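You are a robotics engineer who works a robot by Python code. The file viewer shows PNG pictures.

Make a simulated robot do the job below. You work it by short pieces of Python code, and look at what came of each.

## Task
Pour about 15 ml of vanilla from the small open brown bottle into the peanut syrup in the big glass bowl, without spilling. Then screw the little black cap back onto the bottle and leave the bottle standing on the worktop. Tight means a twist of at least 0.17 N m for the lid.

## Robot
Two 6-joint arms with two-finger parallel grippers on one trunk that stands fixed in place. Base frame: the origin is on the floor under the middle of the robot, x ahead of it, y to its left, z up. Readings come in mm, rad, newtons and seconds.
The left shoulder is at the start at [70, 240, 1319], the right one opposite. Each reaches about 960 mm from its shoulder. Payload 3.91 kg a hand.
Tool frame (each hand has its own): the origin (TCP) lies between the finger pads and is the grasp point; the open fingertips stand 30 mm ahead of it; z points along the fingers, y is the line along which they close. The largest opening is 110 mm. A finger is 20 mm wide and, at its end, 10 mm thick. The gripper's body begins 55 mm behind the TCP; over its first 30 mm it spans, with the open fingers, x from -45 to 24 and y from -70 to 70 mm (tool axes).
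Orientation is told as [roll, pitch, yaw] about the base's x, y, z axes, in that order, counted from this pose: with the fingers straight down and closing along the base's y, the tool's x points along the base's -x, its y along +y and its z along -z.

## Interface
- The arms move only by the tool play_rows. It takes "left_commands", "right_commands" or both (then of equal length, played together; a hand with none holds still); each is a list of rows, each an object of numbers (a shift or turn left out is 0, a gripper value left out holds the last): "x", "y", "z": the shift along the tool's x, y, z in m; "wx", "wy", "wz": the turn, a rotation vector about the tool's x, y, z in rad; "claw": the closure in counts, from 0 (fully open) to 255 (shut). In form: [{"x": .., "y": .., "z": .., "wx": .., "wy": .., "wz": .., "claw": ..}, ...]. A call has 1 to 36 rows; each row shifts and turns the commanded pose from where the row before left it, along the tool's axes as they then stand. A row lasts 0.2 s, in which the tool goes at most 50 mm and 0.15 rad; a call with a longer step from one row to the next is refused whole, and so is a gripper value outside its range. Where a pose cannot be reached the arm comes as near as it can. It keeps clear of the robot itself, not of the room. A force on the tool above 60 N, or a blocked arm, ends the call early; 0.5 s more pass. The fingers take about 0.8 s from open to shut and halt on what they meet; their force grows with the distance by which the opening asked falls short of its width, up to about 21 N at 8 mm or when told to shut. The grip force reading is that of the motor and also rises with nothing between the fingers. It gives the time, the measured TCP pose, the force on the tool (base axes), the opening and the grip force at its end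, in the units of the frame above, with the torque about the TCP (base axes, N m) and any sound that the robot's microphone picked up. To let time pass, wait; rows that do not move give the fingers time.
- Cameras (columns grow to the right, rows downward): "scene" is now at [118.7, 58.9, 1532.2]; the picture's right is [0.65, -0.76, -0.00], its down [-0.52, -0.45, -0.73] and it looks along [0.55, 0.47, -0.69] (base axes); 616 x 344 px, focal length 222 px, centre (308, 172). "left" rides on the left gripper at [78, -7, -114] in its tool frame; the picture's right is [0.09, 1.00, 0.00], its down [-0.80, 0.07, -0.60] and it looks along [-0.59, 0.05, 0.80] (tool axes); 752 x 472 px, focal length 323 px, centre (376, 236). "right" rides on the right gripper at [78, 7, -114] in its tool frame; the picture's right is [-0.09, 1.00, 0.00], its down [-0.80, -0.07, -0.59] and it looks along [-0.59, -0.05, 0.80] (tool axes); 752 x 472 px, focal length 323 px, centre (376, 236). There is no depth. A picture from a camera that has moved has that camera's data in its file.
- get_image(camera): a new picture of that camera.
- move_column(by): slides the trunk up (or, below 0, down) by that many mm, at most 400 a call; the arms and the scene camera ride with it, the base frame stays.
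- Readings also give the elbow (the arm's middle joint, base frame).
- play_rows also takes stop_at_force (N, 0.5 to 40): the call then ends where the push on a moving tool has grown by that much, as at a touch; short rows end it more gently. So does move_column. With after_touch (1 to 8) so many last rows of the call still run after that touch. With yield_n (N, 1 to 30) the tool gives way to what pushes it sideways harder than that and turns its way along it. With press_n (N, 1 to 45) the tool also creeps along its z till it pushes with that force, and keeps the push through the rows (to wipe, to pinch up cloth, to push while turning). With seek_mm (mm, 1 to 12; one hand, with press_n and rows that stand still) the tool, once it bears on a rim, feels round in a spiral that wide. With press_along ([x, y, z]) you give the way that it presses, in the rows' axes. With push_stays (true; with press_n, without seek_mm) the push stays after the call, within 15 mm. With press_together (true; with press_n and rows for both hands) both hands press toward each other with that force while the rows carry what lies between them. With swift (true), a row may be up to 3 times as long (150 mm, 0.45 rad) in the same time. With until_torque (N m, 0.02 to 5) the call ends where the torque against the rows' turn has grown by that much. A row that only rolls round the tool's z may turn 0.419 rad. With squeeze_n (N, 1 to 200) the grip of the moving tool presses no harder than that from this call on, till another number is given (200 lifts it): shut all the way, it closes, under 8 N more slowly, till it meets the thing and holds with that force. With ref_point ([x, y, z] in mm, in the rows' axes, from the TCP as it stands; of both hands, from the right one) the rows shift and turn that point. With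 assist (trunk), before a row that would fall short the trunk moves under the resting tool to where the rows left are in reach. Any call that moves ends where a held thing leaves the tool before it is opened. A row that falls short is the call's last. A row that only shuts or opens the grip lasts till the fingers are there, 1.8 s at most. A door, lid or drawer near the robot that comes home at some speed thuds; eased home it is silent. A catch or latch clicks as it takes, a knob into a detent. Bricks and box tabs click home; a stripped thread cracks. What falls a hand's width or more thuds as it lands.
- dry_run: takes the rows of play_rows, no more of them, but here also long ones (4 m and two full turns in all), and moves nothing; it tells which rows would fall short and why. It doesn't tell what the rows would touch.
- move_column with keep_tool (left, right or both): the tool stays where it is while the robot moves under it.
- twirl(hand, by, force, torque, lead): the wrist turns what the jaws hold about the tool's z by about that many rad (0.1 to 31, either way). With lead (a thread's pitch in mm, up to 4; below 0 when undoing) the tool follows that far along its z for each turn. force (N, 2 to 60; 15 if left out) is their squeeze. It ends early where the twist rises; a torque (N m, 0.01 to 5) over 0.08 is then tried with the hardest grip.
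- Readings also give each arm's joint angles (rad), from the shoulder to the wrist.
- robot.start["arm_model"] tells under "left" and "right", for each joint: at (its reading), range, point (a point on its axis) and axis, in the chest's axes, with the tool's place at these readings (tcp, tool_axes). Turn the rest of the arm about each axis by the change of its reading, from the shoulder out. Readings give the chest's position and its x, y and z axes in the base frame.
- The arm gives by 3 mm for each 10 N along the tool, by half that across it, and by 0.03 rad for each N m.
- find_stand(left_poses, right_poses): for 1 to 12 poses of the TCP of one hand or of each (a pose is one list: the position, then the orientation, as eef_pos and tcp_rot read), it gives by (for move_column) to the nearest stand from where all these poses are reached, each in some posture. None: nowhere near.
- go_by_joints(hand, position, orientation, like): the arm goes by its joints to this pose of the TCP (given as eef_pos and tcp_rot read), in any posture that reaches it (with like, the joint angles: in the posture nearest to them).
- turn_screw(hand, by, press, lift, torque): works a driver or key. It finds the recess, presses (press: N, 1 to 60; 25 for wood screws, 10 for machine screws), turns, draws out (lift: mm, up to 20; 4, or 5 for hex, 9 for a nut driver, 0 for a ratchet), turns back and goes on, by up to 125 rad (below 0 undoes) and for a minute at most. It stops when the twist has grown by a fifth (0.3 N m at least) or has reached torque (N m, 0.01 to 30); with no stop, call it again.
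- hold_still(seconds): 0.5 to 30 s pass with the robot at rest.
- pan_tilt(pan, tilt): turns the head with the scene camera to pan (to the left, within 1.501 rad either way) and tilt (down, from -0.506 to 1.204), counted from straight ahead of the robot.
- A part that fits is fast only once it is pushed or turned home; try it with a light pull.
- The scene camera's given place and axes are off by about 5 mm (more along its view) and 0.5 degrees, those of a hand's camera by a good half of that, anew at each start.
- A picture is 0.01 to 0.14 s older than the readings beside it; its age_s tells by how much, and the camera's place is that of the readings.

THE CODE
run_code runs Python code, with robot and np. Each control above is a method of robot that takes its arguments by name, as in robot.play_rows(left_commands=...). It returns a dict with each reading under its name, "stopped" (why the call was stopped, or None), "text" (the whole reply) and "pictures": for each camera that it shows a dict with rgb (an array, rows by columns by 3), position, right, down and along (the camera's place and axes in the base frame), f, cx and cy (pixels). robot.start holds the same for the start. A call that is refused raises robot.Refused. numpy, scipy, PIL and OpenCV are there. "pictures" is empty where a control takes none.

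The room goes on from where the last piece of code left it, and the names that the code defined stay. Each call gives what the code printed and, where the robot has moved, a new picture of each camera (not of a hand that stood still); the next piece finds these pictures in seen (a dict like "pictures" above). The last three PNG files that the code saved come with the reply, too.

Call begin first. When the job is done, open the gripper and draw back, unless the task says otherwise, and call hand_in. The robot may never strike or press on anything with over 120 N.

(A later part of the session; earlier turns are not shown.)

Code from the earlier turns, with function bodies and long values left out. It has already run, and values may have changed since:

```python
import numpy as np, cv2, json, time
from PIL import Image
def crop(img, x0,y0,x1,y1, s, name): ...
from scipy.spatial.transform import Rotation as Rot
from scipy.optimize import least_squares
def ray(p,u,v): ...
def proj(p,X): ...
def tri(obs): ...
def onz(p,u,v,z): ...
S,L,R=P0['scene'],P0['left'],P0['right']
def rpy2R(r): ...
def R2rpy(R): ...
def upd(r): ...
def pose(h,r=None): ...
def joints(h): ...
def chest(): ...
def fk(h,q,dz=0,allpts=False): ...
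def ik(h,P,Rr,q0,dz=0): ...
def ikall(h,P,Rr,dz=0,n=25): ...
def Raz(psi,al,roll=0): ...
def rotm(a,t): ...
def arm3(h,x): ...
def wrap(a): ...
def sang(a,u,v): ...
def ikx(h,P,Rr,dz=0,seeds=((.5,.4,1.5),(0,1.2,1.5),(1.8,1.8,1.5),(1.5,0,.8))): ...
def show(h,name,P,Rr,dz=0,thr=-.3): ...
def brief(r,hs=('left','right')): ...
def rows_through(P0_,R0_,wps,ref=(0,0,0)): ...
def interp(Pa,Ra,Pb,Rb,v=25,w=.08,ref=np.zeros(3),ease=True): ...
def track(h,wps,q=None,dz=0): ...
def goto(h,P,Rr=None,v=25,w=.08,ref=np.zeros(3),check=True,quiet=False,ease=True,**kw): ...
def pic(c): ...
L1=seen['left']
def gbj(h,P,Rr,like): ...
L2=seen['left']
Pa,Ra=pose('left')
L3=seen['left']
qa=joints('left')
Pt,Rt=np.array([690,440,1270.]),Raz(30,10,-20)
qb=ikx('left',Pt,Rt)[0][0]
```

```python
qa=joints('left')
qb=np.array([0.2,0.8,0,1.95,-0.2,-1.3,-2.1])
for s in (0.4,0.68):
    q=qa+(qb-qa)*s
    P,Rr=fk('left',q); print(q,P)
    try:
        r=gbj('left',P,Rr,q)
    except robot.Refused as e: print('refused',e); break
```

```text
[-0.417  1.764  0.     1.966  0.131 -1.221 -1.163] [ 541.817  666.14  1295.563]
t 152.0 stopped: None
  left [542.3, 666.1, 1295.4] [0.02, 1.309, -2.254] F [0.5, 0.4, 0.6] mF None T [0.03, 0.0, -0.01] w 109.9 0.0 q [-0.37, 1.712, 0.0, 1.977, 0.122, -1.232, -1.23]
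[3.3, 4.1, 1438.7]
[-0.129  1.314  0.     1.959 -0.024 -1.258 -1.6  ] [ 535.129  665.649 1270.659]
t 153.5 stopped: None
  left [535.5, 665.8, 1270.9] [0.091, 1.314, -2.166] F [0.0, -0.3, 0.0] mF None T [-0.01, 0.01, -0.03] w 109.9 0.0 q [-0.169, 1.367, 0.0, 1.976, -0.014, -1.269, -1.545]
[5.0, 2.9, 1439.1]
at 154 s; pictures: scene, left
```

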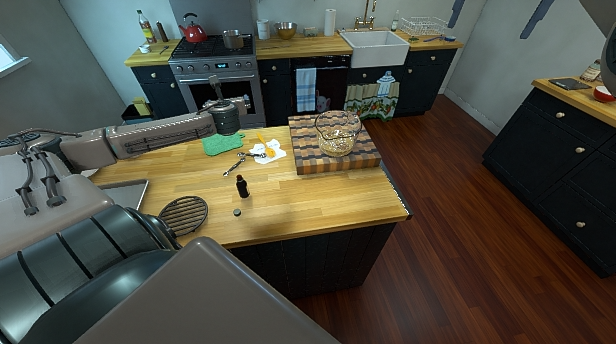

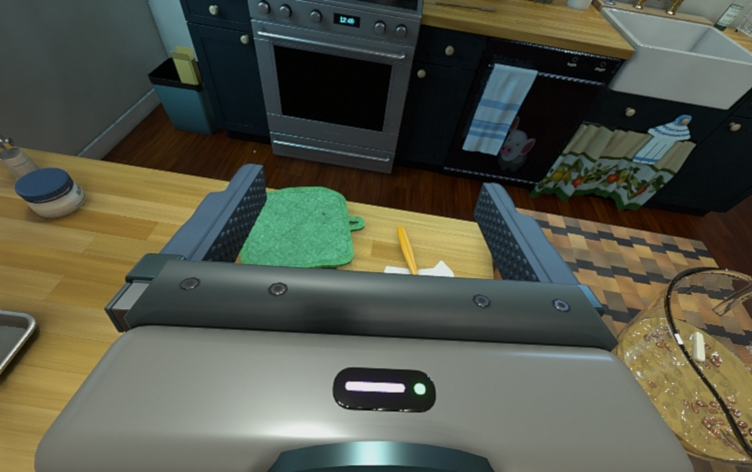

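```python
r=goto('left',[500,520,1220],Raz(45,20))
r=goto('left',[370,480,1130],Raz(45,20))
```

```text
t 156.3 stopped: None
  left [497.3, 520.3, 1221.2] [0.017, 1.223, -2.338] F [-0.3, 0.9, 0.4] mF None T [0.03, 0.02, 0.01] w 109.9 0.1 q [-0.091, 0.892, 0.0, 2.262, -0.204, -1.477, -1.96]
  >> ["left joints allow a turn about the tool's z of: [1.047, -4.887]"]
t 159.6 stopped: None
  left [371.5, 478.7, 1128.8] [-0.007, 1.222, -2.363] F [0.1, -0.5, -0.4] mF None T [0.0, -0.02, 0.0] w 109.9 0.0 q [-0.571, 0.778, 0.0, 2.403, -0.565, -1.377, -1.731]
  >> ["left joints allow a turn about the tool's z of: [1.222, -4.712]"]
at 160 s; pictures: scene, left
```

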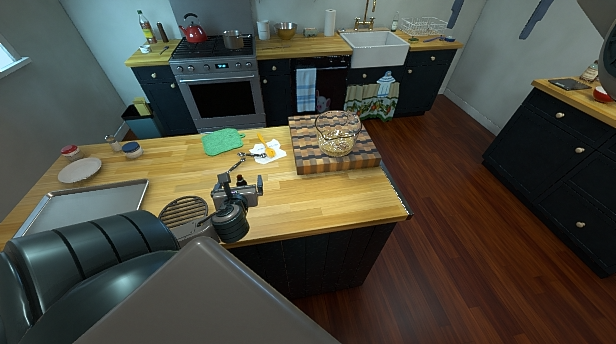

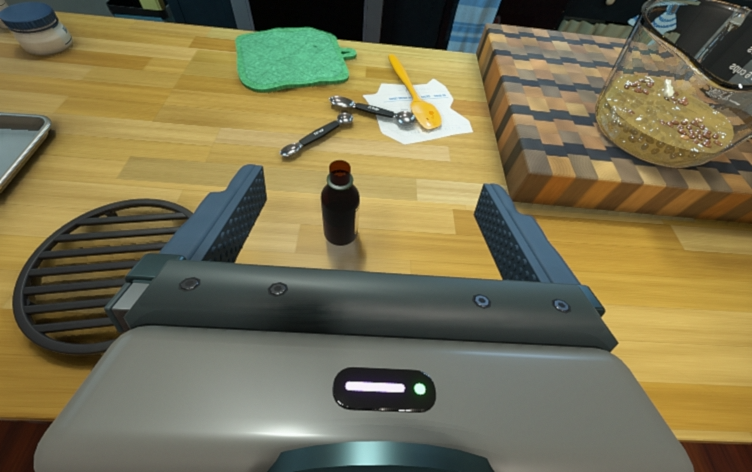

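```python
L4=seen['left']
r=goto('left',[375,515,1030],Raz(45,10))
L5=pic('left'); print({k:v for k,v in L5.items() if k!='rgb'})
```

```text
t 161.6 stopped: None
  left [374.3, 515.8, 1031.4] [0.017, 1.392, -2.339] F [-0.8, 1.0, 0.1] mF None T [0.0, 0.0, -0.02] w 109.9 0.0 q [-0.579, 0.572, 0.0, 2.056, -0.981, -1.026, -1.489]
  >> ["left joints allow a turn about the tool's z of: [1.396, -4.363]"]
{'position': array([ 302.7,  451.6, 1128.7]), 'right': array([ 0.715, -0.693,  0.09 ]), 'down': array([-0.464, -0.567, -0.681]), 'along': array([ 0.523,  0.445, -0.727]), 'f': 322.7, 'cx': 376.0, 'cy': 236.0, 'age_s': 0.081}
at 162 s; pictures: scene, left
```

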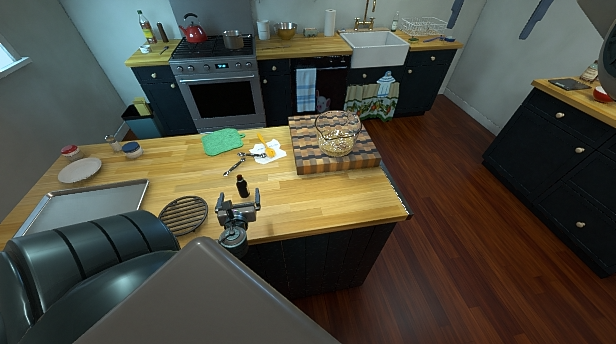

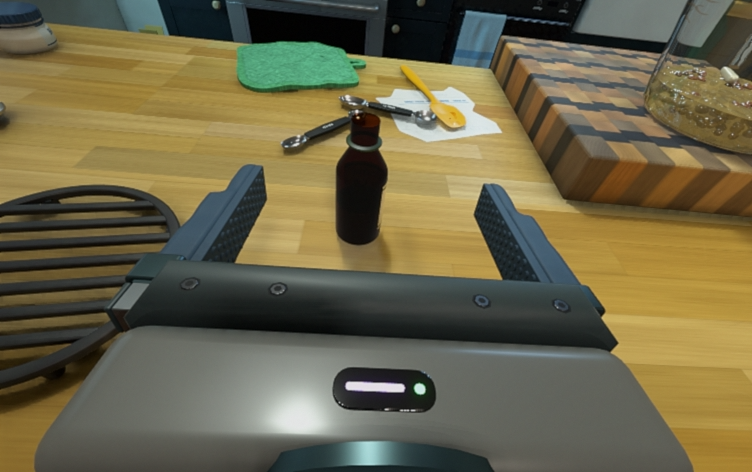

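```python
def avgpic(c,n=6):
    ps=[pic(c) for i in range(n)]
    p=dict(ps[0]); p['rgb']=np.mean([q['rgb'].astype(float) for q in ps],0); return p
def zoom(img,x0,y0,x1,y1,s,g=1.0):
    a=np.asarray(img,float)[y0:y1,x0:x1]/255
    a=cv2.resize(a,None,fx=s,fy=s,interpolation=cv2.INTER_CUBIC).clip(0,1)**g
    return (a*255).astype(np.uint8)
def save(name,*ims):
    H=max(i.shape[0] for i in ims)
    Image.fromarray(np.hstack([np.pad(i,((0,H-i.shape[0]),(0,0),(0,0))) for i in ims])).save(name)
L5=avgpic('left')
save('a.png',zoom(L5['rgb'],320,100,405,255,6),zoom(L5['rgb'],320,100,405,255,6,.45),zoom(L4['rgb'],310,150,372,253,9,.45))
```

```text
at 162 s; pictures: a.png
```

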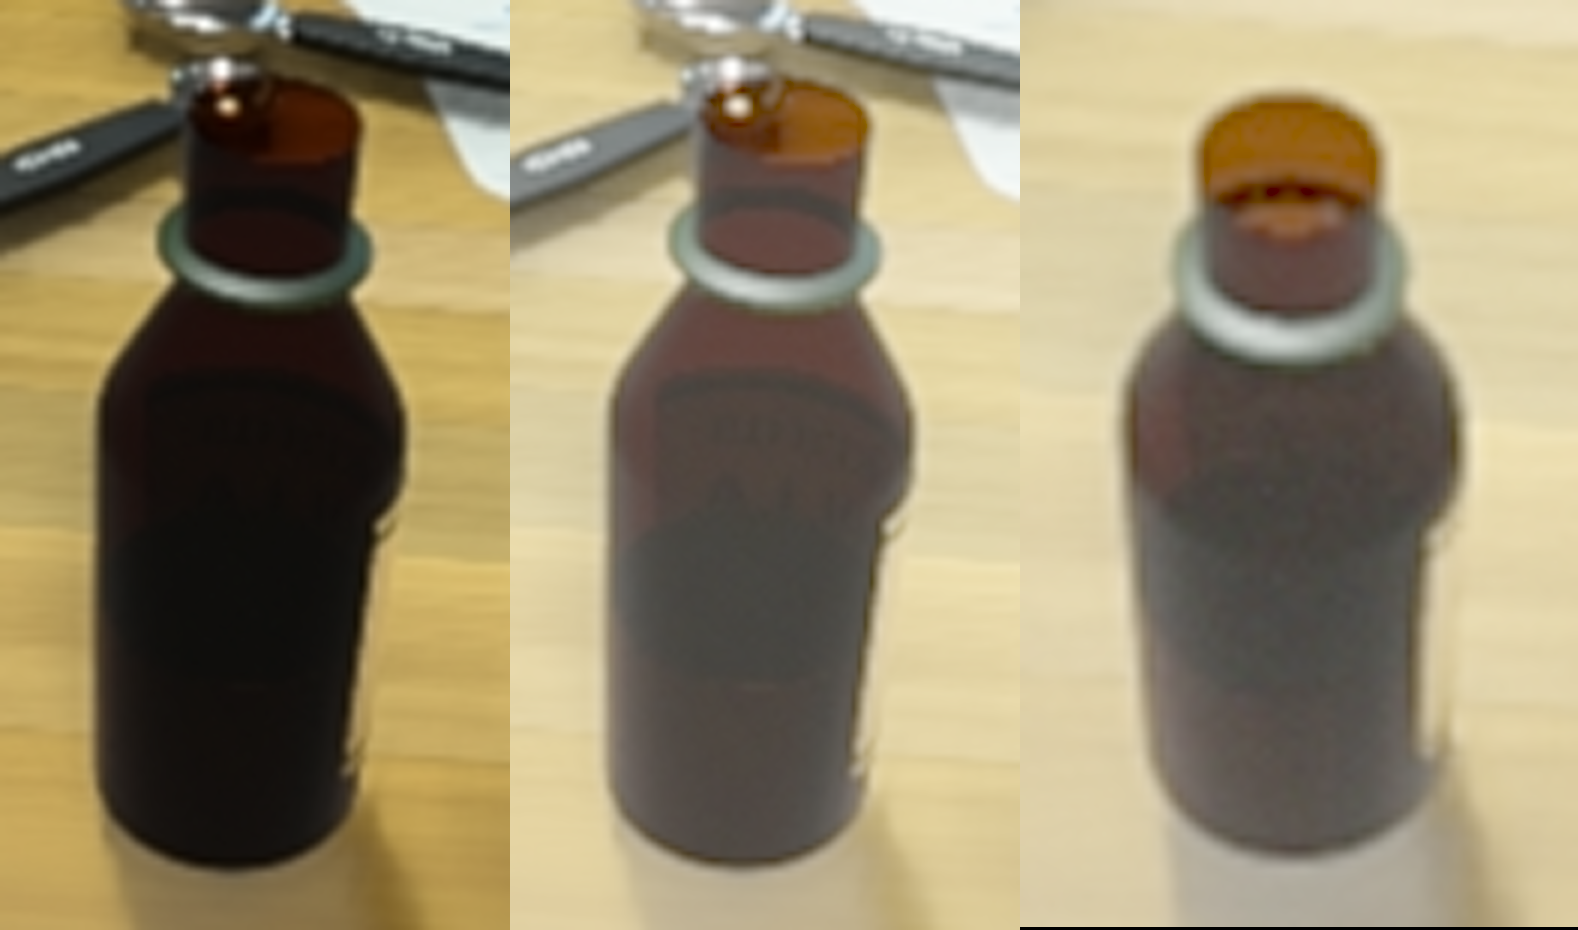

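```python
def stretch(img,x0,y0,x1,y1,s,lo,hi,ch=None):
    a=np.asarray(img,float)[y0:y1,x0:x1]
    if ch=='rg': a=np.repeat((a[...,0]-a[...,1])[...,None],3,2)
    a=cv2.resize(a,None,fx=s,fy=s,interpolation=cv2.INTER_CUBIC)
    return (((a-lo)/(hi-lo)).clip(0,1)*255).astype(np.uint8)
# note: zoomed pixel X -> source coordinate x0+X/s (continuous, pixel edges at integers)
m=tri([(L5,320+275/6,100+120/6),(L4,310+(1290-1020)/9,150+163/9),(L,380+343/4,40+453/4)]); print('mouth',m)
m=tri([(L5,320+265/6,100+248/6),(L4,310+(1291-1020)/9,150+270/9),(L,380+335/4,40+437/4)]); print('ring',m)
def circ(c,r,z,n=90):
    t=np.linspace(0,2*np.pi,n); return np.stack([c[0]+r*np.cos(t),c[1]+r*np.sin(t),np.full(n,z)],1)
def draw(im,p,pts,x0,y0,s,col=(0,255,0)):
    uv=(proj(p,pts)-[x0,y0])*s
    cv2.polylines(im,[np.round(uv*16).astype(np.int32)],False,col,1,cv2.LINE_AA,4); return im
save('a.png',stretch(L5['rgb'],320,100,405,255,6,8,35),stretch(L5['rgb'],320,100,405,255,6,-2,12,'rg'))
```

```text
mouth (array([ 444.83 ,  591.824, 1028.056]), [2.393462484991053, 2.383532813746716, 2.826065957802191])
ring (array([ 444.729,  591.985, 1012.447]), [2.3099220973049923, 2.3397592387461135, 2.6506174415040498])
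at 162 s; pictures: a.png
```

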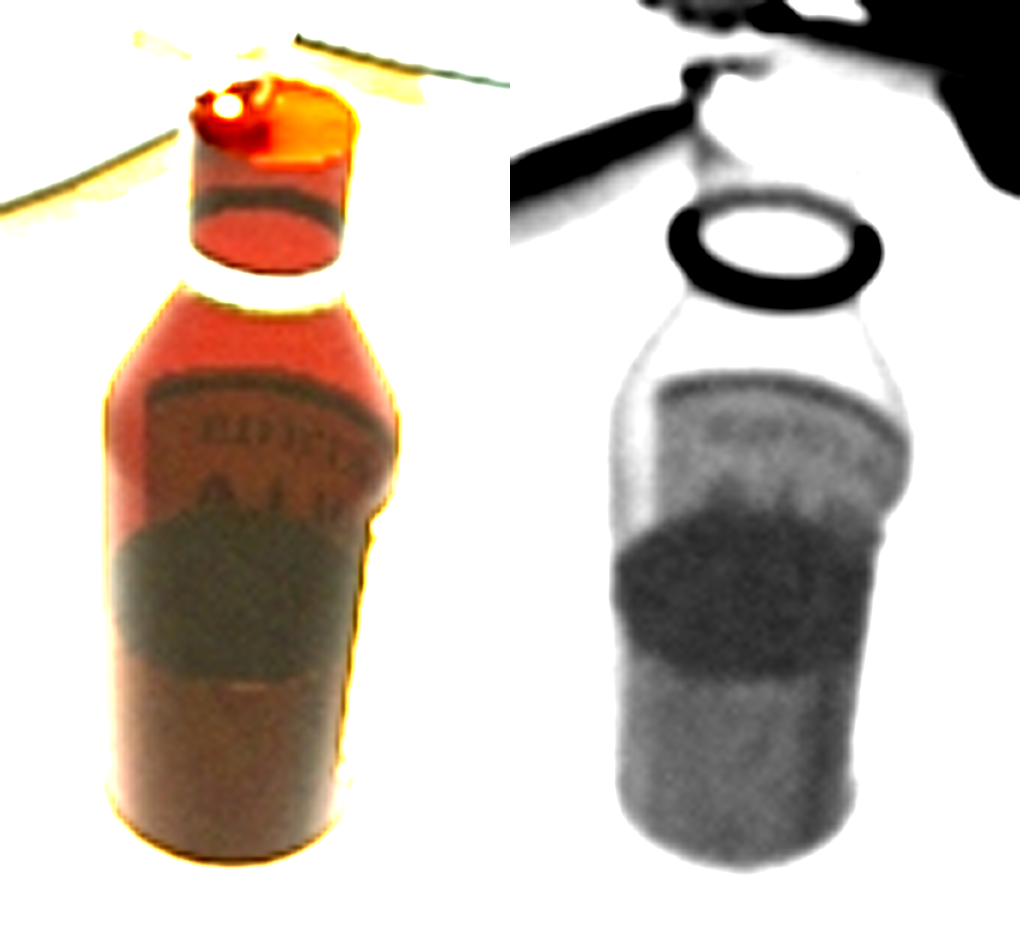

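```python
VL=[]
def addview(lst,c,n=3):
    p=avgpic(c,n); p['P'],p['R']=pose(c); lst.append(p); return p
addview(VL,'left')
for P,Rr in [([410,490,1040],Raz(68,15)),([400,490,1080],Raz(55,40,-35)),([400,500,1090],Raz(45,60,20)),([370,530,1040],Raz(32,15))]:
    r=goto('left',P,Rr,quiet=True)
    if r is None: continue
    upd(robot.hold_still(seconds=.5)); addview(VL,'left'); print(pose('left')[0],joints('left'))
save('a.png',np.vstack([np.hstack([v['rgb'] for v in VL[1:3]]),np.hstack([v['rgb'] for v in VL[-2:]])]).astype(np.uint8))
```

```text
[ 412.5  490.6 1038.9] [-0.274  0.288  0.     2.009 -0.99  -1.36  -1.789]
[ 396.8  489.5 1080.9] [-0.349  0.745  0.     2.285 -0.157 -1.581 -1.196]
[ 401.   498.8 1088.8] [-0.41   1.241  0.     2.25   0.532 -1.391 -1.983]
[ 370.7  530.5 1039. ] [-0.75   0.881  0.     2.094 -0.862 -0.939 -1.306]
at 176 s; pictures: scene, left, a.png
```

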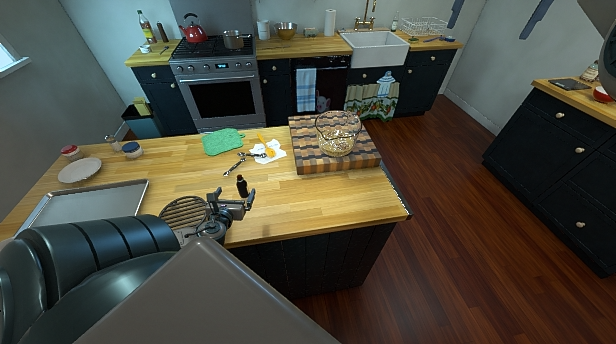

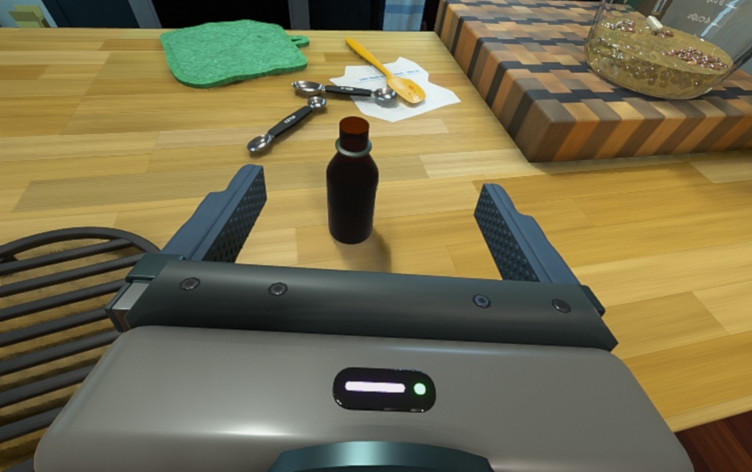

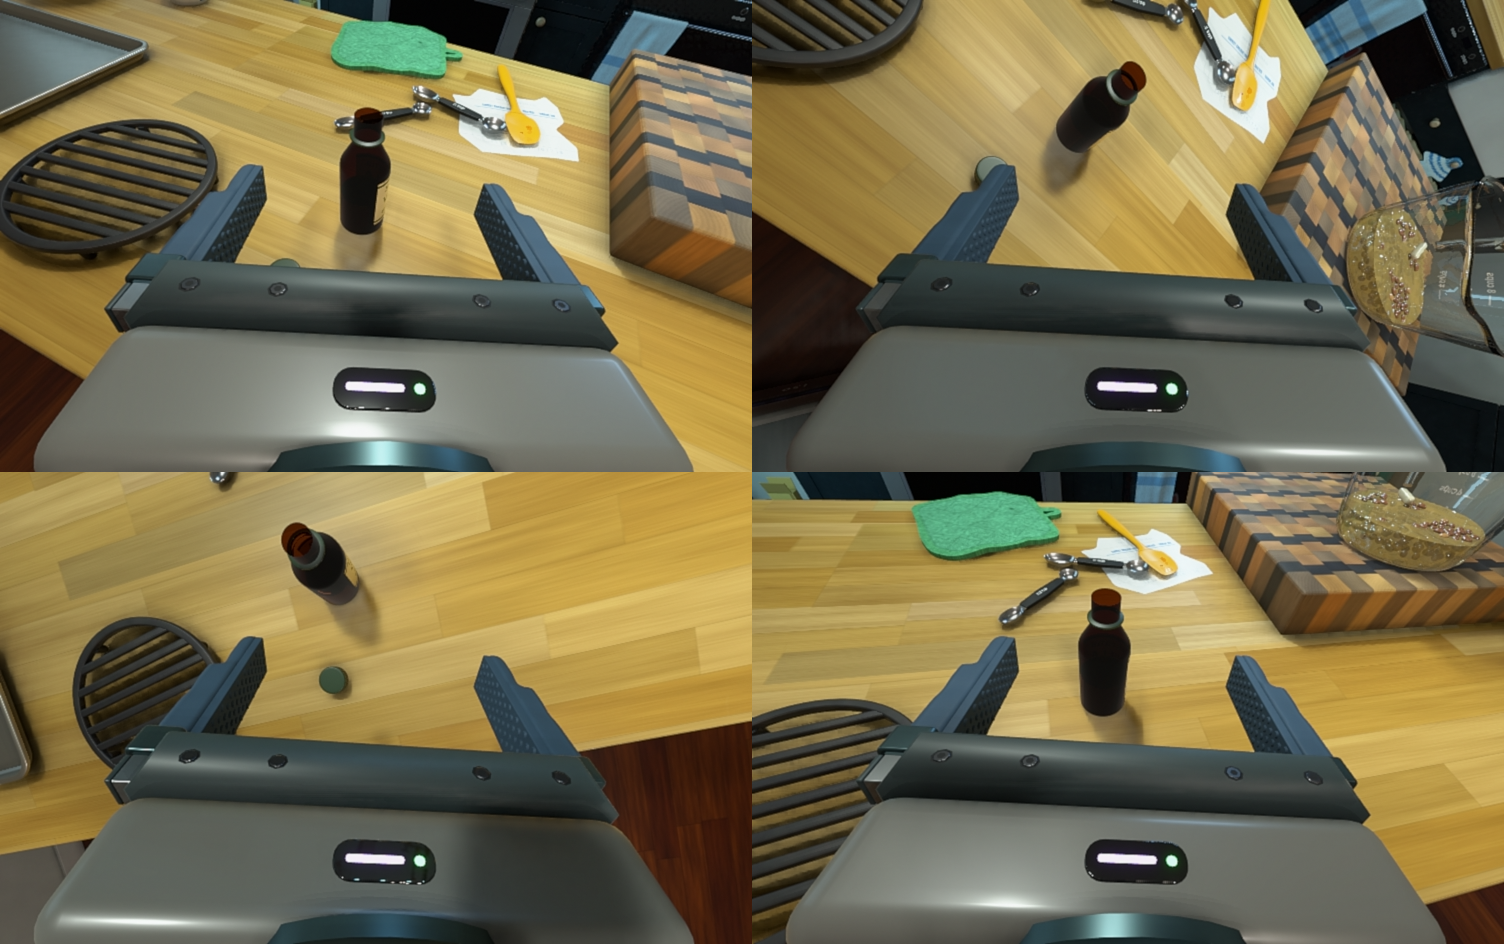

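```python
def corr(p,x):
    # x: dpos (cam axes, mm), drot (cam axes, rad)
    A=np.stack([p['right'],p['down'],p['along']],1).astype(float)
    U,_,Vt=np.linalg.svd(A);A=U@Vt
    B=A@Rot.from_rotvec(x[3:6]).as_matrix()
    q=dict(p); q['position']=np.array(p['position'])+A@x[:3]; q['right'],q['down'],q['along']=B.T
    if len(x)>6: q['f']=p['f']*(1+x[6])
    return q
GM={'left':np.array([[0,472],[20,440],[100,300],[125,250],[160,232],[205,188],[245,158],[272,162],[272,255],[468,268],[468,200],[485,178],[515,190],[545,225],[612,285],[625,345],[700,472]]),
    'right':np.array([[15,472],[90,350],[120,290],[160,255],[200,215],[240,180],[268,182],[275,215],[250,285],[515,268],[480,200],[490,160],[520,165],[580,220],[650,275],[665,345],[740,472]])}
X0,Y0,NX,NY=100,0,900,1100
def ortho(p,z,cam):
    xs,ys=np.meshgrid(X0+np.arange(NX),Y0+np.arange(NY))
    Pw=np.stack([xs,ys,np.full(xs.shape,z)],-1).astype(float)
    d=(Pw-p['position'])@np.array(p['along'])
    uv=proj(p,Pw)-.5
    g=np.asarray(p['rgb'],np.float32)
    mk=np.ones(g.shape[:2],np.uint8)
    if cam in GM: cv2.fillPoly(mk,[GM[cam]],0)
    im=cv2.remap(g,uv[...,0].astype(np.float32),uv[...,1].astype(np.float32),cv2.INTER_LINEAR)
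    m=cv2.remap(mk,uv[...,0].astype(np.float32),uv[...,1].astype(np.float32),cv2.INTER_NEAREST)*(d>50)
    wood=(im[...,0]>90)&(im[...,1]>.62*im[...,0])&(im[...,2]<.8*im[...,0])&(im[...,1]<1.05*im[...,0])
    # keep off the board and the worktop edge
    u=(xs+ys)/2**.5; v=(xs-ys)/2**.5
    off=((u>760)&(v>95))|(u<540)|(u>1180)|(v>500)
    dist=np.linalg.norm(Pw-p['position'],axis=-1)
    m=(m>0)&wood&~off&(dist<760)
    gr=np.log(im.mean(-1)+5); gr=cv2.GaussianBlur(gr,(0,0),1.3)-cv2.GaussianBlur(gr,(0,0),8)
    return gr.astype(np.float32),m,im
def matches(views,cams,xs,z,W=18,Sr=12,thr=.85):
    O=[ortho(corr(v,xs[c]),z,c) for v,c in zip(views,cams)]; M=[]
    for i in range(len(views)):
        for j in range(i+1,len(views)):
            m=cv2.erode((O[i][1]&O[j][1]).astype(np.uint8),np.ones((2*W+17,2*W+17),np.uint8))
            if m.sum()<10: continue
            cs=cv2.goodFeaturesToTrack(O[i][0],40,.02,18,mask=m,blockSize=15)
            if cs is None: continue
            for x,y in cs[:,0].astype(int):
                if min(x,y)<W+Sr or x>=NX-W-Sr or y>=NY-W-Sr: continue
                c=cv2.matchTemplate(O[j][0][y-W-Sr:y+W+Sr+1,x-W-Sr:x+W+Sr+1],O[i][0][y-W:y+W+1,x-W:x+W+1],cv2.TM_CCOEFF_NORMED)
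                b,a=np.unravel_index(c.argmax(),c.shape)
                if c.max()<thr or min(a,b)<1 or max(a,b)>2*Sr-1: continue
                gx=np.array([c[b,a+1]-c[b,a-1],c[b+1,a]-c[b-1,a]])/2
                H=-np.array([[c[b,a+1]+c[b,a-1]-2*c[b,a],0],[0,c[b+1,a]+c[b-1,a]-2*c[b,a]]]); H[0,1]=H[1,0]=-(c[b+1,a+1]+c[b-1,a-1]-c[b+1,a-1]-c[b-1,a+1])/4
                ev=np.linalg.eigvalsh(H)
                if ev[0]<.004: continue
                d=np.linalg.solve(H,gx)
                if np.abs(d).max()>1.5: continue
                pi=proj(corr(views[i],xs[cams[i]]),[X0+x,Y0+y,z]); pj=proj(corr(views[j],xs[cams[j]]),[X0+x+a-Sr+d[0],Y0+y+b-Sr+d[1],z])
                M.append((i,j,*pi,*pj))
    return np.array(M),O
def onzv(p,uv,z):
    d=np.array(p['along'])+np.outer((uv[:,0]-p['cx'])/p['f'],p['right'])+np.outer((uv[:,1]-p['cy'])/p['f'],p['down'])
    return p['position']+d*((z-p['position'][2])/d[:,2])[:,None]
def resid(views,cams,xs,z,M):
    A=np.zeros((len(M),3));B=A.copy()
    for k,v in enumerate(views):
        q=corr(v,xs[cams[k]]); s=M[:,0]==k; A[s]=onzv(q,M[s,2:4],z); s=M[:,1]==k; B[s]=onzv(q,M[s,4:6],z)
    return (A-B)[:,:2]
views=[L,L1,L2,L4]+VL; cams=['left']*len(views)
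XS={'left':np.zeros(6),'right':np.zeros(6)}; ZT=922.
for it in range(3):
    M,O=matches(views,cams,XS,ZT)
    f=lambda x: np.r_[resid(views,cams,{'left':x[:6]},x[6],M).ravel(),x[:3]/3,x[3:6]/.006]
    s=least_squares(f,np.r_[XS['left'],ZT],loss='soft_l1',f_scale=.5,x_scale=[1,1,1,.003,.003,.003,1])
    XS['left'],ZT=s.x[:6],s.x[6]; e=resid(views,cams,XS,ZT,M)
    print(len(M),s.x[:3],s.x[3:6]*1000,ZT,np.median(np.linalg.norm(e,axis=1)))
for i in range(len(views)):
    k=(M[:,0]==i)|(M[:,1]==i); print(i,k.sum(),np.median(np.linalg.norm(e[k],axis=1)).round(2) if k.any() else None)
```

```text
334 [ 1.374  1.235 -4.927] [-4.516  3.235  0.169] 910.7239113134427 1.6209124853814296
366 [ 0.74   1.015 -5.983] [-5.207  4.45   0.291] 910.3075975407603 1.6233893873791059
350 [ 0.994  0.833 -5.976] [-5.532  4.05   0.359] 910.4017781658107 1.6275712770268658
0 90 1.07
1 40 1.52
2 20 2.81
3 135 1.67
4 105 1.67
5 88 2.39
6 59 1.24
7 74 1.33
8 89 1.7
at 176 s; pictures: none, as the robot has not moved
```

```python
def undist(p,uv,k1):
    c=np.array([p['cx'],p['cy']]); n=(uv-c)/p['f']; return c+n*(1+k1*(n**2).sum(-1,keepdims=True))*p['f']
def resid2(x,perview,usek):
    A=np.zeros((len(M),3));B=A.copy()
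    for k,v in enumerate(views):
        xx=np.r_[x[:6],x[7]*usek].copy()
        if perview: xx[:6]+=x[9+6*k:15+6*k]
        q=corr(v,xx); s=M[:,0]==k; A[s]=onzv(q,undist(q,M[s,2:4],x[8]*usek),x[6]); s=M[:,1]==k; B[s]=onzv(q,undist(q,M[s,4:6],x[8]*usek),x[6])
    return (A-B)[:,:2]
for pv,uk in [(0,1),(1,0),(1,1)]:
    n=len(views)*pv
    x0=np.r_[XS['left'],ZT,0,0,np.zeros(6*n)]
    sg=np.r_[3,3,3,.006,.006,.006,1e3,.05,.1,np.tile([1,1,1,.003,.003,.003],n)]
    mu=np.zeros(len(x0));mu[6]=915
    s=least_squares(lambda x:np.r_[resid2(x,pv,uk).ravel()/.7,(x-mu)/sg],x0,loss='soft_l1',x_scale=np.minimum(sg,3))
    e=resid2(s.x,pv,uk); print(pv,uk,s.x[:3],s.x[3:6]*1000,s.x[6:9],np.median(np.linalg.norm(e,axis=1)))
    if pv: print(s.x[9:].reshape(-1,6)*[1,1,1,1e3,1e3,1e3])
```

```text
0 1 [ 1.146  0.919 -7.141] [-5.289  3.908  0.239] [910.536   0.002  -0.002] 1.612042085618732
1 0 [ 1.098 -2.843 -3.056] [-8.85   4.232  2.889] [916.056   0.      0.   ] 0.3816136615729669
[[  0.609   0.08    8.206   2.058   2.658   1.524]
 [  0.13   -0.48    6.974   1.798   0.099   0.562]
 [  0.031   0.021  -2.086 -10.74    1.921  -0.684]
 [ -0.374  -0.105   1.105  -0.404  -0.008   0.779]
 [  0.792  -0.352  -0.615   0.439  -0.315   0.531]
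 [ -0.873   0.39   -0.959   1.208  -1.735  -1.235]
 [  0.116   0.335  -0.122  -0.135   2.042  -0.779]
 [ -0.517  -0.343  -0.656  -3.963  -4.494   0.36 ]
 [  0.167   0.185  -0.177  -0.22   -0.212  -0.334]]
1 1 [  1.098  -2.885 -10.203] [-6.664  3.6    5.821] [918.485   0.019  -0.003] 0.3839419958003805
[[  0.893   0.119   5.916   1.633   3.09    1.696]
 [  0.177  -0.44    3.195   1.575   0.595   0.576]
 [ -0.369   0.     -1.637 -16.028  -0.694  -0.099]
 [ -0.534  -0.316   0.121  -1.44    0.079   0.882]
 [  0.778  -0.392  -0.642   1.251   0.266   0.094]
 [ -1.299   0.761  -1.458   2.66   -1.087  -0.84 ]
 [  0.201   0.603   0.136  -0.271   2.761  -1.489]
 [ -0.239  -0.671  -0.348  -8.252  -8.612   1.131]
 [  0.321   0.157   0.032   0.249   0.193  -0.778]]
at 176 s; pictures: none, as the robot has not moved
```

```python
views=[L4]+VL; cams=['left']*len(views)
ZT=918
for it in range(2):
    M,O=matches(views,cams,XS,ZT)
    n=len(views)
    x0=np.r_[XS['left'],ZT,0,0,np.zeros(6*n)]
    sg=np.r_[2,2,2,.005,.005,.005,1e3,.05,.1,np.tile([.7,.7,.7,.003,.003,.003],n)]
    mu=np.zeros(len(x0));mu[6]=915
    s=least_squares(lambda x:np.r_[resid2(x,1,0).ravel()/.7,(x-mu)/sg*2],x0,loss='soft_l1',x_scale=np.minimum(sg,3))
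    e=resid2(s.x,1,0); print(len(M),s.x[:3],s.x[3:6]*1000,s.x[6],np.median(np.linalg.norm(e,axis=1)))
    XS['left']=s.x[:6];ZT=s.x[6]
print(s.x[9:].reshape(-1,6)*[1,1,1,1e3,1e3,1e3])
CV=[corr(v,s.x[:6]+s.x[9+6*k:15+6*k]) for k,v in enumerate(views)]
ims=[]
BOX=[]
for v in CV:
    c=proj(v,[445,591,975]); x0,y0=int(c[0]-55),int(c[1]-80); BOX.append((x0,y0))
    ims.append(zoom(v['rgb'],x0,y0,x0+110,y0+160,4,.6))
save('a.png',np.vstack([np.hstack(ims[:3]),np.hstack(ims[3:])])); print(BOX)
```

```text
218 [ 0.743 -3.262  0.017] [-7.634  1.026  0.564] 915.9416049860864 0.37967548345498503
219 [ 1.19  -3.535  0.088] [-8.11   0.538  0.412] 916.5637726017966 0.4261374510705124
[[-0.179 -0.17   1.578 -1.799  0.679  0.758]
 [ 0.338 -0.148 -0.261  0.194  0.734  1.157]
 [-0.63   0.251 -0.589  0.806 -1.032 -0.983]
 [ 0.251 -0.29  -0.083  1.351  3.138  1.368]
 [-0.133 -0.031  0.098 -0.975 -3.371 -2.134]
 [ 0.32   0.286  0.187 -0.941 -0.224 -0.424]]
[(285, 127), (307, 105), (305, 98), (290, 34), (268, 22), (299, 108)]
at 176 s; pictures: a.png
```

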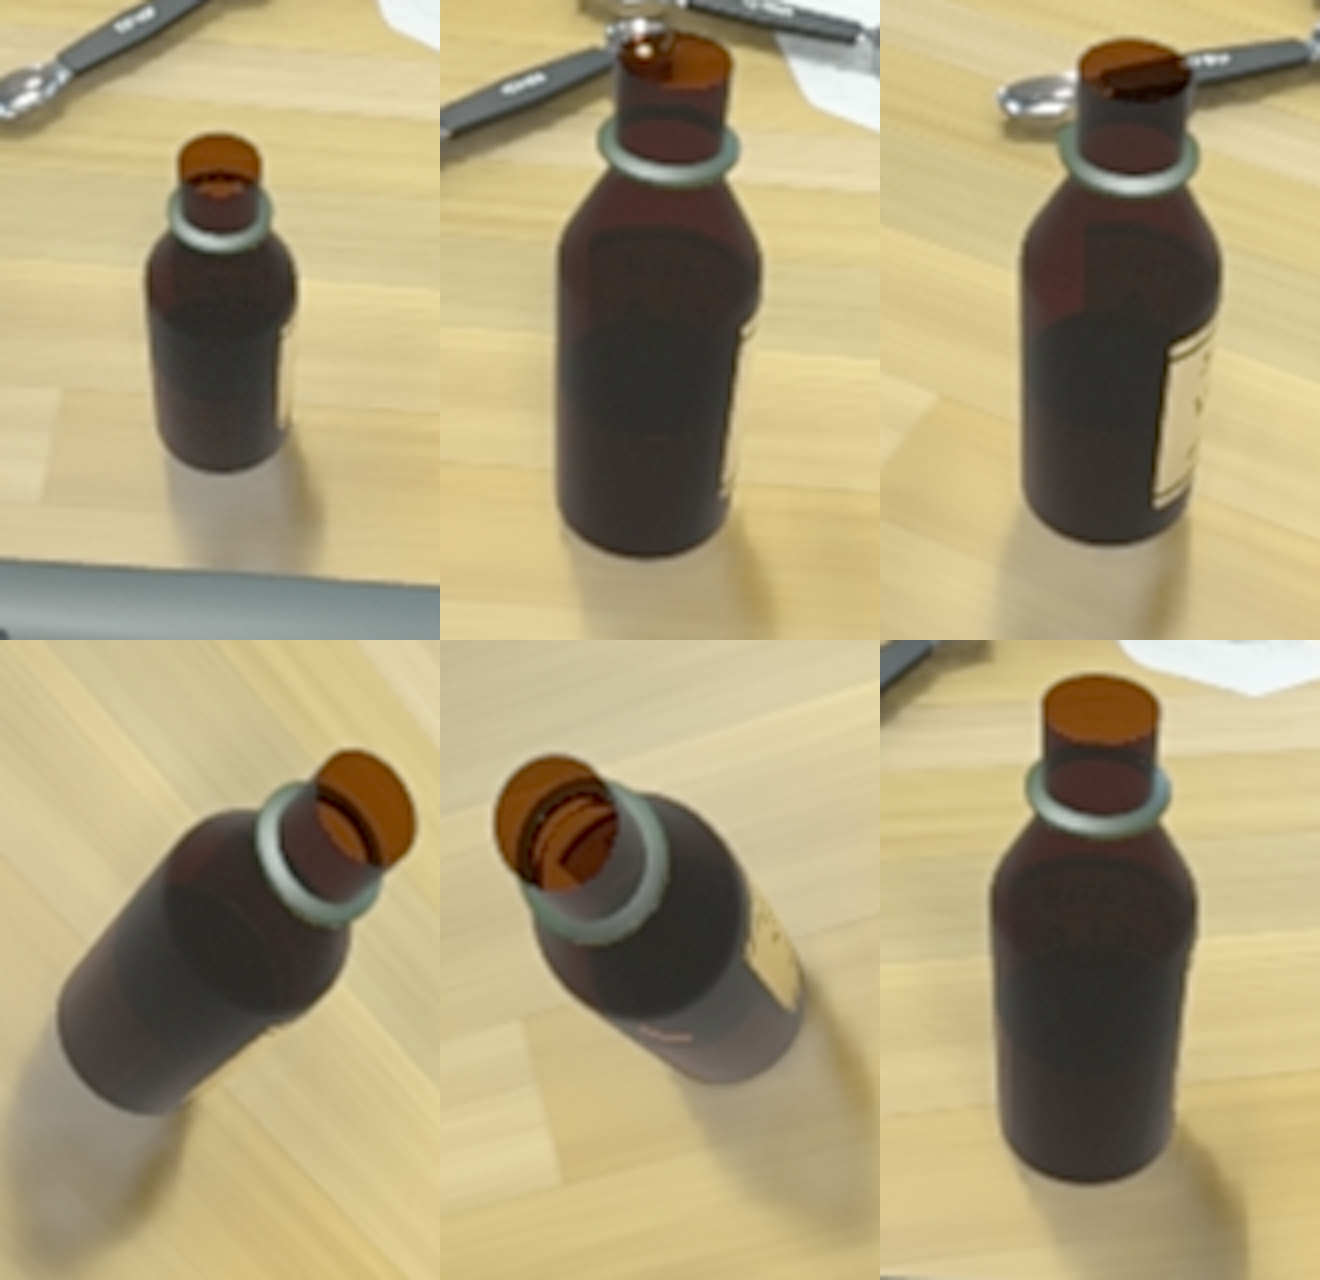

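```python
mpx=[(220,164),(674-440,61),(1136-880,69),(366,812-640),(557-440,824-640),(1101-880,710-640)]
obs=[(v,b[0]+p[0]/4,b[1]+p[1]/4) for v,b,p in zip(CV,BOX,mpx)]
MO,er=tri(obs); print(MO,np.round(er,2))
def rz(p,u,v,c):
    # point where ray passes nearest to the vertical axis at c: returns (r,z)
    o,d=ray(p,u,v); t=((np.array(c[:2])-o[:2])@d[:2])/(d[:2]@d[:2]); X=o+t*d
    return np.linalg.norm(X[:2]-c[:2]),X[2]
def over(v,b,c,prof,s=6,mode=None,W=110,H=160):
    im=(zoom(v['rgb'],b[0],b[1],b[0]+W,b[1]+H,s,.6) if mode is None else stretch(v['rgb'],b[0],b[1],b[0]+W,b[1]+H,s,-2,12,'rg')).copy()
    for r_,z in prof: draw(im,v,circ(c,r_,z),b[0],b[1],s)
    return im
for k,pts in [(1,[(558-440,400),(762-440,270),(616-440,60),(733-440,65),(597-440,145),(740-440,152),(558-440,500)]),(5,[(991-880,900-640),(1197-880,910-640),(1043-880,708-640),(1160-880,712-640),(999-880,1120-640),(1176-880,1120-640)])]:
    for p in pts: print(k,np.round(rz(CV[k],BOX[k][0]+p[0]/4,BOX[k][1]+p[1]/4,MO),1))
prof=[(10.2,MO[2]),(13.5,MO[2]-17),(19.5,MO[2]-40),(19.5,ZT)]
save('a.png',over(CV[1],BOX[1],MO,prof),over(CV[5],BOX[5],MO,prof))
save('b.png',over(CV[1],BOX[1],MO,[(18.5,960)],mode=1),over(CV[5],BOX[5],MO,[(18.5,960)],mode=1))
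```

```text
[ 450.092  596.634 1024.626] [0.18 0.64 0.8  0.6  0.93 0.12]
1 [ 19.9 948. ]
1 [ 18.9 985.1]
1 [  10.3 1024.2]
1 [   9.3 1025.1]
1 [  13.1 1008.1]
1 [  12.1 1009.1]
1 [ 19.9 917.6]
5 [ 19.5 984.2]
5 [ 19.4 984.2]
5 [   9.6 1024.6]
5 [   9.6 1025.2]
5 [ 20.2 919.3]
5 [ 20.1 921.5]
at 176 s; pictures: a.png, b.png
```

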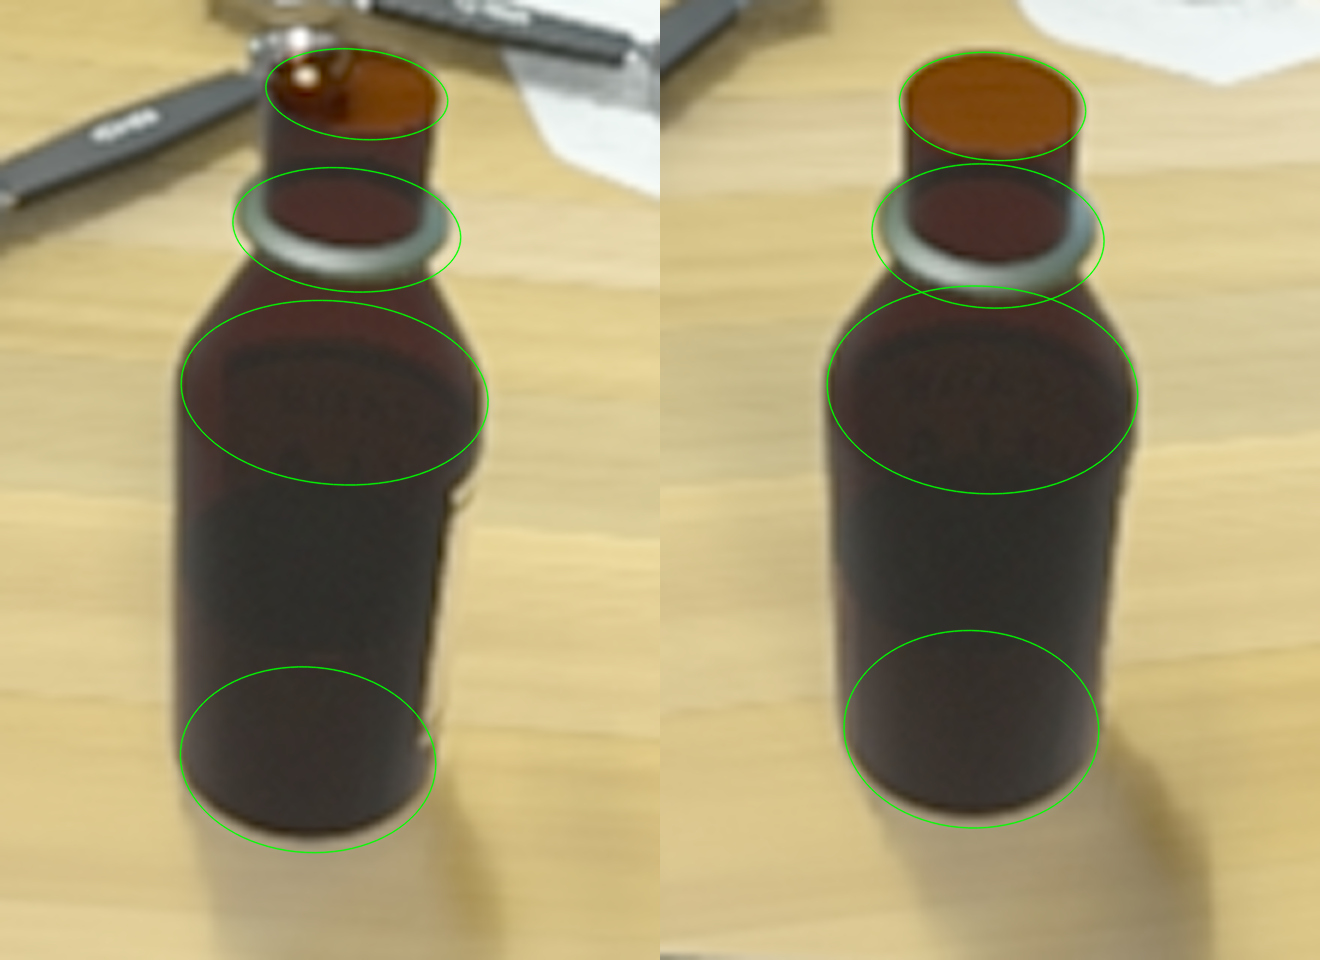

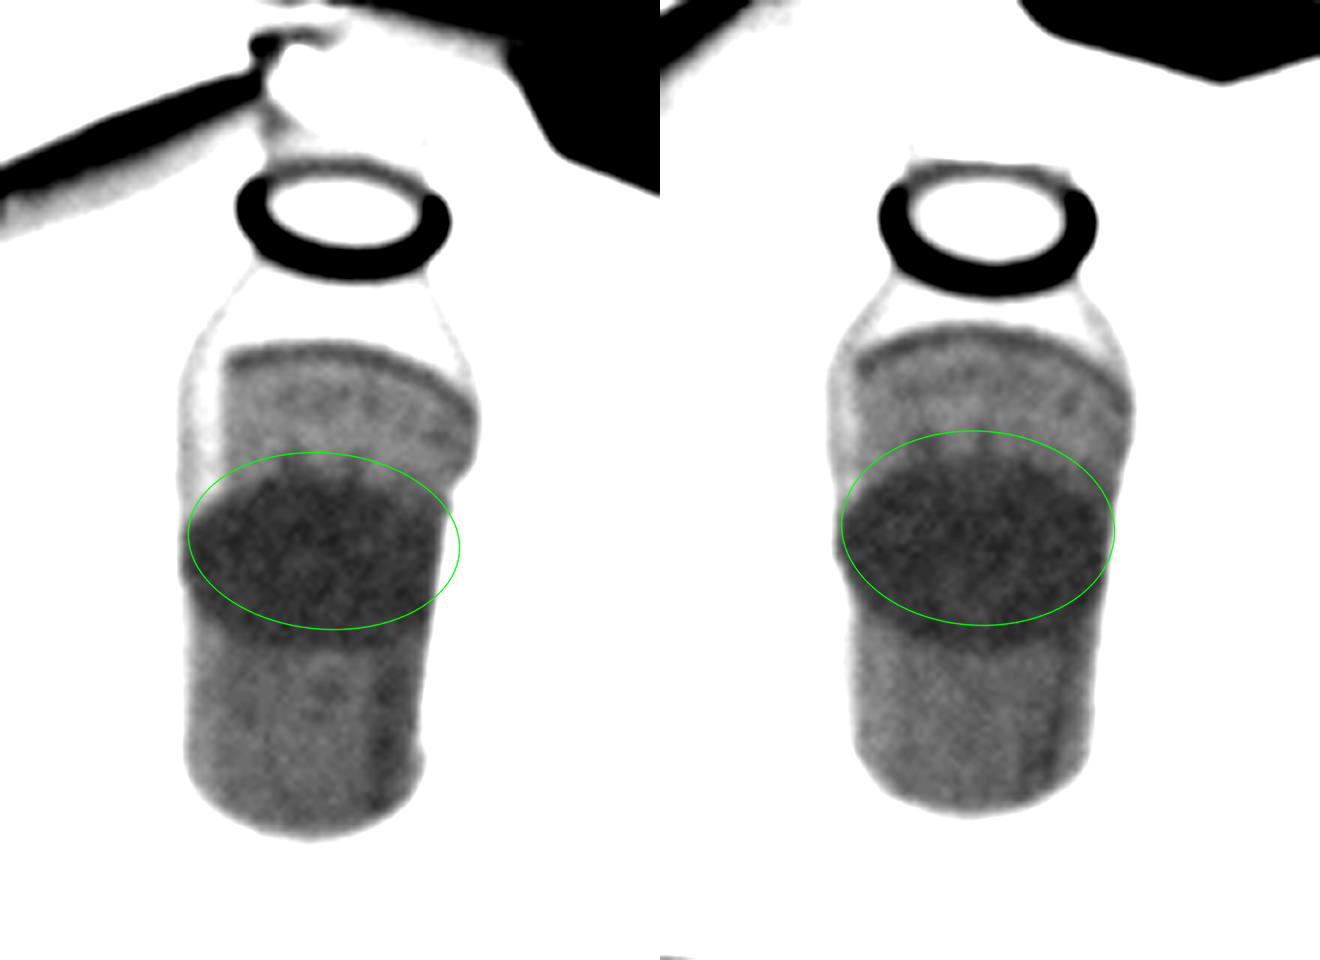

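```python
BOT=MO.copy()
rimpts=[(R,[(480+x/4,40+y/4) for x,y in [(280,580),(300,490),(370,390),(440,332),(860,330),(872,410),(845,500),(740,632),(600,715),(400,738)]]),
        (corr(L2,XS['left']),[(492,160),(500,137),(540,122),(610,140),(650,172),(663,210),(650,236),(610,246)]),
        (corr(L3,XS['left']),[(553,215),(570,191),(610,181),(700,212),(745,256),(745,347),(700,354),(650,349)])]
def fr(x):
    out=[]
    for p,pts in rimpts:
        X=onzv(p,np.array(pts,float),x[2]); out+=list(np.linalg.norm(X[:,:2]-x[:2],axis=1)-x[3])
    return np.array(out)
s=least_squares(fr,[830,350,1100,95],loss='soft_l1',f_scale=2); print(s.x,fr(s.x).round(1)); BW=s.x
ims=[]
for p,b,sc in [(R,(500,50,730,260),3),(corr(L2,XS['left']),(470,90,700,300),3)]:
    im=zoom(p['rgb'],*b,sc).copy(); draw(im,p,circ(BW,BW[3],BW[2]),b[0],b[1],sc); draw(im,p,circ(BW,72,1005),b[0],b[1],sc,(255,0,0)); ims.append(im)
save('a.png',*ims)
im=zoom(S['rgb'],325,85,405,165,8).copy(); draw(im,S,circ(BW,BW[3],BW[2]),325,85,8);draw(im,S,circ(BW,72,1005),325,85,8,(255,0,0)); save('b.png',im)
```

```text
[ 884.718  418.623 1092.846  104.278] [-0.6  2.6  3.2  2.1 -0.9 -1.  -0.9 -0.1 -1.6 -2.6  2.7  3.3  1.3  0.5  0.1 -5.4 -6.  -6.1 -0.7 -1.3 -0.4  7.6  7.1  0.1 -3.2  4.6]
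at 176 s; pictures: a.png, b.png
```

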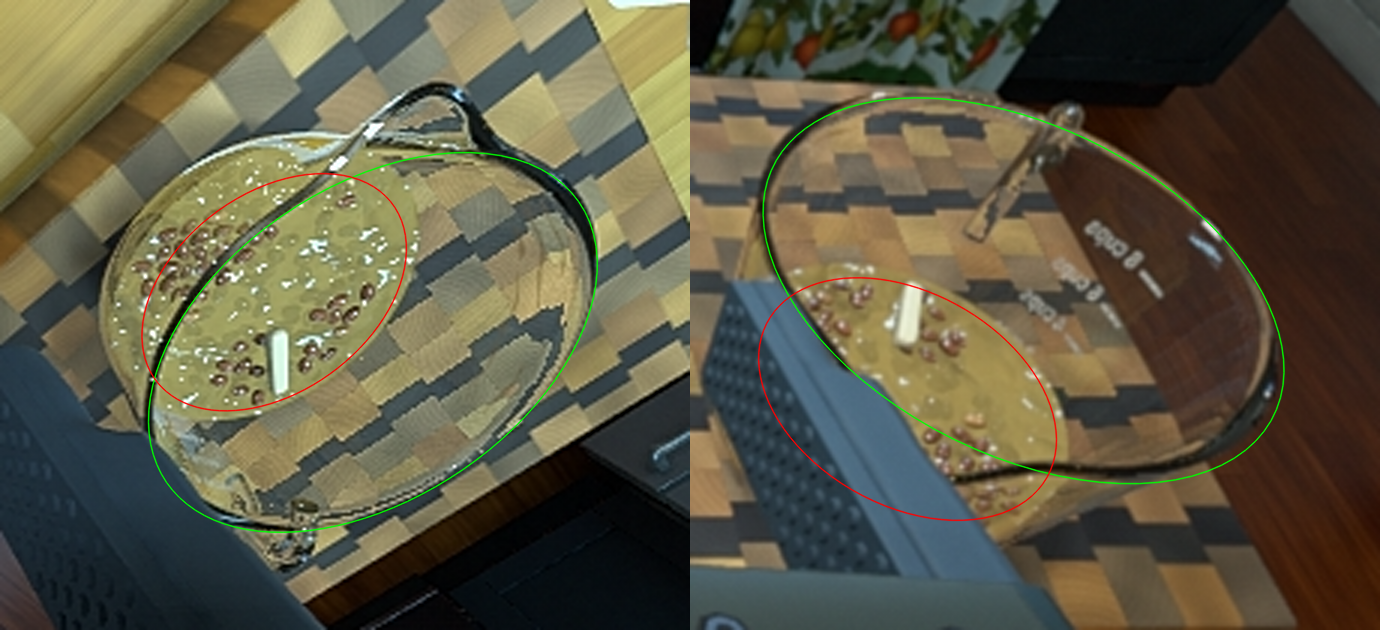

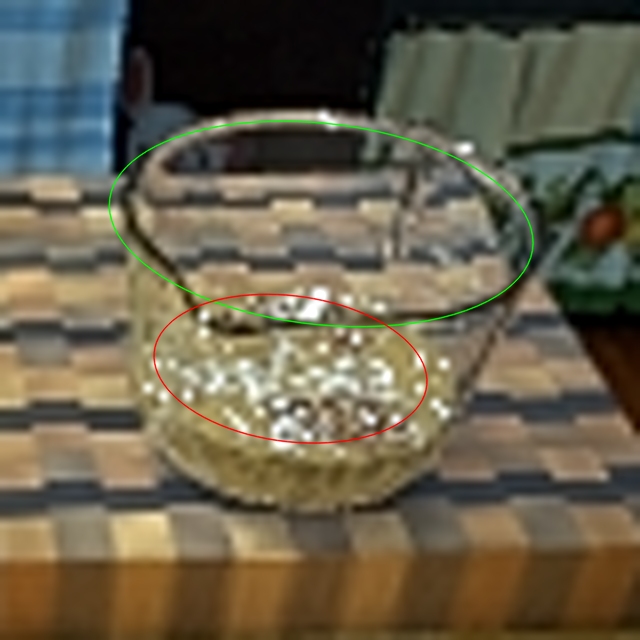

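```python
AL=20; HG=48; HM=105
A_T=np.array([np.cos(np.radians(AL)),0,-np.sin(np.radians(AL))])  # bottle axis in the tool frame
def pourpose(C,psi,phi,th,hz):
    # C: xy of the mouth at full tilt; TCP fixed, at height hz
    u=np.array([np.cos(np.radians(psi)),np.sin(np.radians(psi)),0]); l=np.array([-u[1],u[0],0])
    Rr=rotm(u,-np.radians(th))@Raz(psi+phi,AL)
    P=np.array([C[0],C[1],hz])-l*(HM-HG)
    return P,Rr
for psi,phi in [(0,30),(10,25),(15,20),(20,20)]:
    wps=[pourpose([875,437],psi,phi,th,1160) for th in range(0,96,10)]
    q0=[s for s in ikx('left',*wps[0]) if s[0][5]<0 and s[0][1]<1.5]
    if not q0: print(psi,phi,'none'); continue
    qs,mm,j=track('left',wps,q0[0][0]); print(psi,phi,round(mm,2),round(j,2),qs[0][0].round(2),qs[-1][0].round(2),qs[0][2].round(),qs[-1][2].round())
r=goto('left',[400,500,1150],Raz(40,20),quiet=True)
r=goto('left',[780,380,1200],Raz(25,25))
upd(robot.hold_still(seconds=.5)); B1=addview(VL,'left')
```

```text
0 30 0.49 0.18 [ 0.77  0.08  0.    1.04 -0.63 -0.75 -2.42] [ 0.84  0.32  0.    0.91  0.9  -0.9  -2.16] [ 366.  274. 1160.] [ 372.  370. 1197.]
10 25 0.46 0.18 [ 0.82  0.06  0.    0.94 -0.77 -0.78 -2.28] [ 0.8   0.29  0.    0.97  0.73 -0.72 -1.98] [ 382.  265. 1176.] [ 364.  355. 1180.]
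15 20 0.46 0.18 [ 0.84  0.06  0.    0.91 -0.78 -0.77 -2.27] [ 0.77  0.26  0.    0.98  0.64 -0.58 -1.91] [ 386.  265. 1182.] [ 358.  345. 1170.]
20 20 0.45 0.16 [ 0.89  0.04  0.    0.82 -0.9  -0.81 -2.14] [ 0.78  0.24  0.    0.98  0.46 -0.55 -1.74] [ 399.  257. 1197.] [ 362.  336. 1170.]
t 183.1 stopped: None
  left [778.3, 377.6, 1202.3] [-0.002, 1.137, -2.704] F [0.5, -1.0, -0.7] mF None T [-0.01, 0.01, -0.04] w 109.9 0.1 q [0.567, 0.147, 0.0, 1.574, -0.305, -1.086, -2.724]
  >> ["left joints allow a turn about the tool's z of: [0.175, -5.585]"]
at 184 s; pictures: scene, left
```

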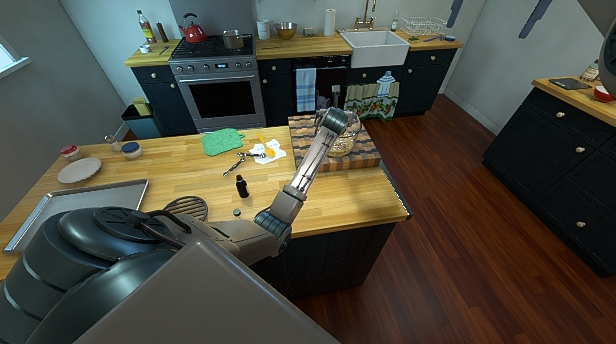

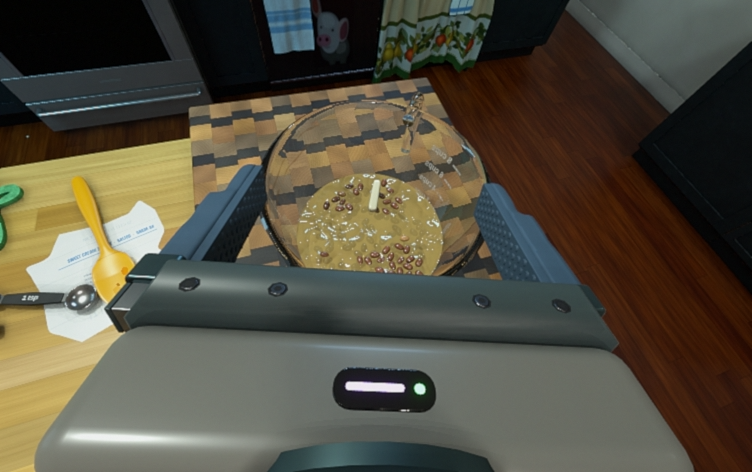

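```python
r=goto('left',[800,340,1210],Raz(42,35,-20),quiet=True); upd(robot.hold_still(seconds=.5)); B2=addview(VL,'left')
P,Rr=pourpose([830,470],10,35,70,1215)
r=goto('left',P,Rr); upd(robot.hold_still(seconds=.5)); B3=addview(VL,'left')
save('a.png',zoom(B1['rgb'],230,70,530,290,4,.8))
save('b.png',zoom(B2['rgb'],200,0,600,290,3,.8))
```

```text
t 190.2 stopped: None
  left [839.3, 413.0, 1213.5] [0.889, 0.142, -1.678] F [0.3, -0.3, -0.5] mF None T [-0.02, 0.03, -0.01] w 109.9 0.1 q [0.798, 0.321, 0.0, 1.258, 0.344, -1.169, -1.852]
  >> ["left joints allow a turn about the tool's z of: [1.047, -4.712]"]
at 191 s; pictures: scene, left, a.png, b.png
```

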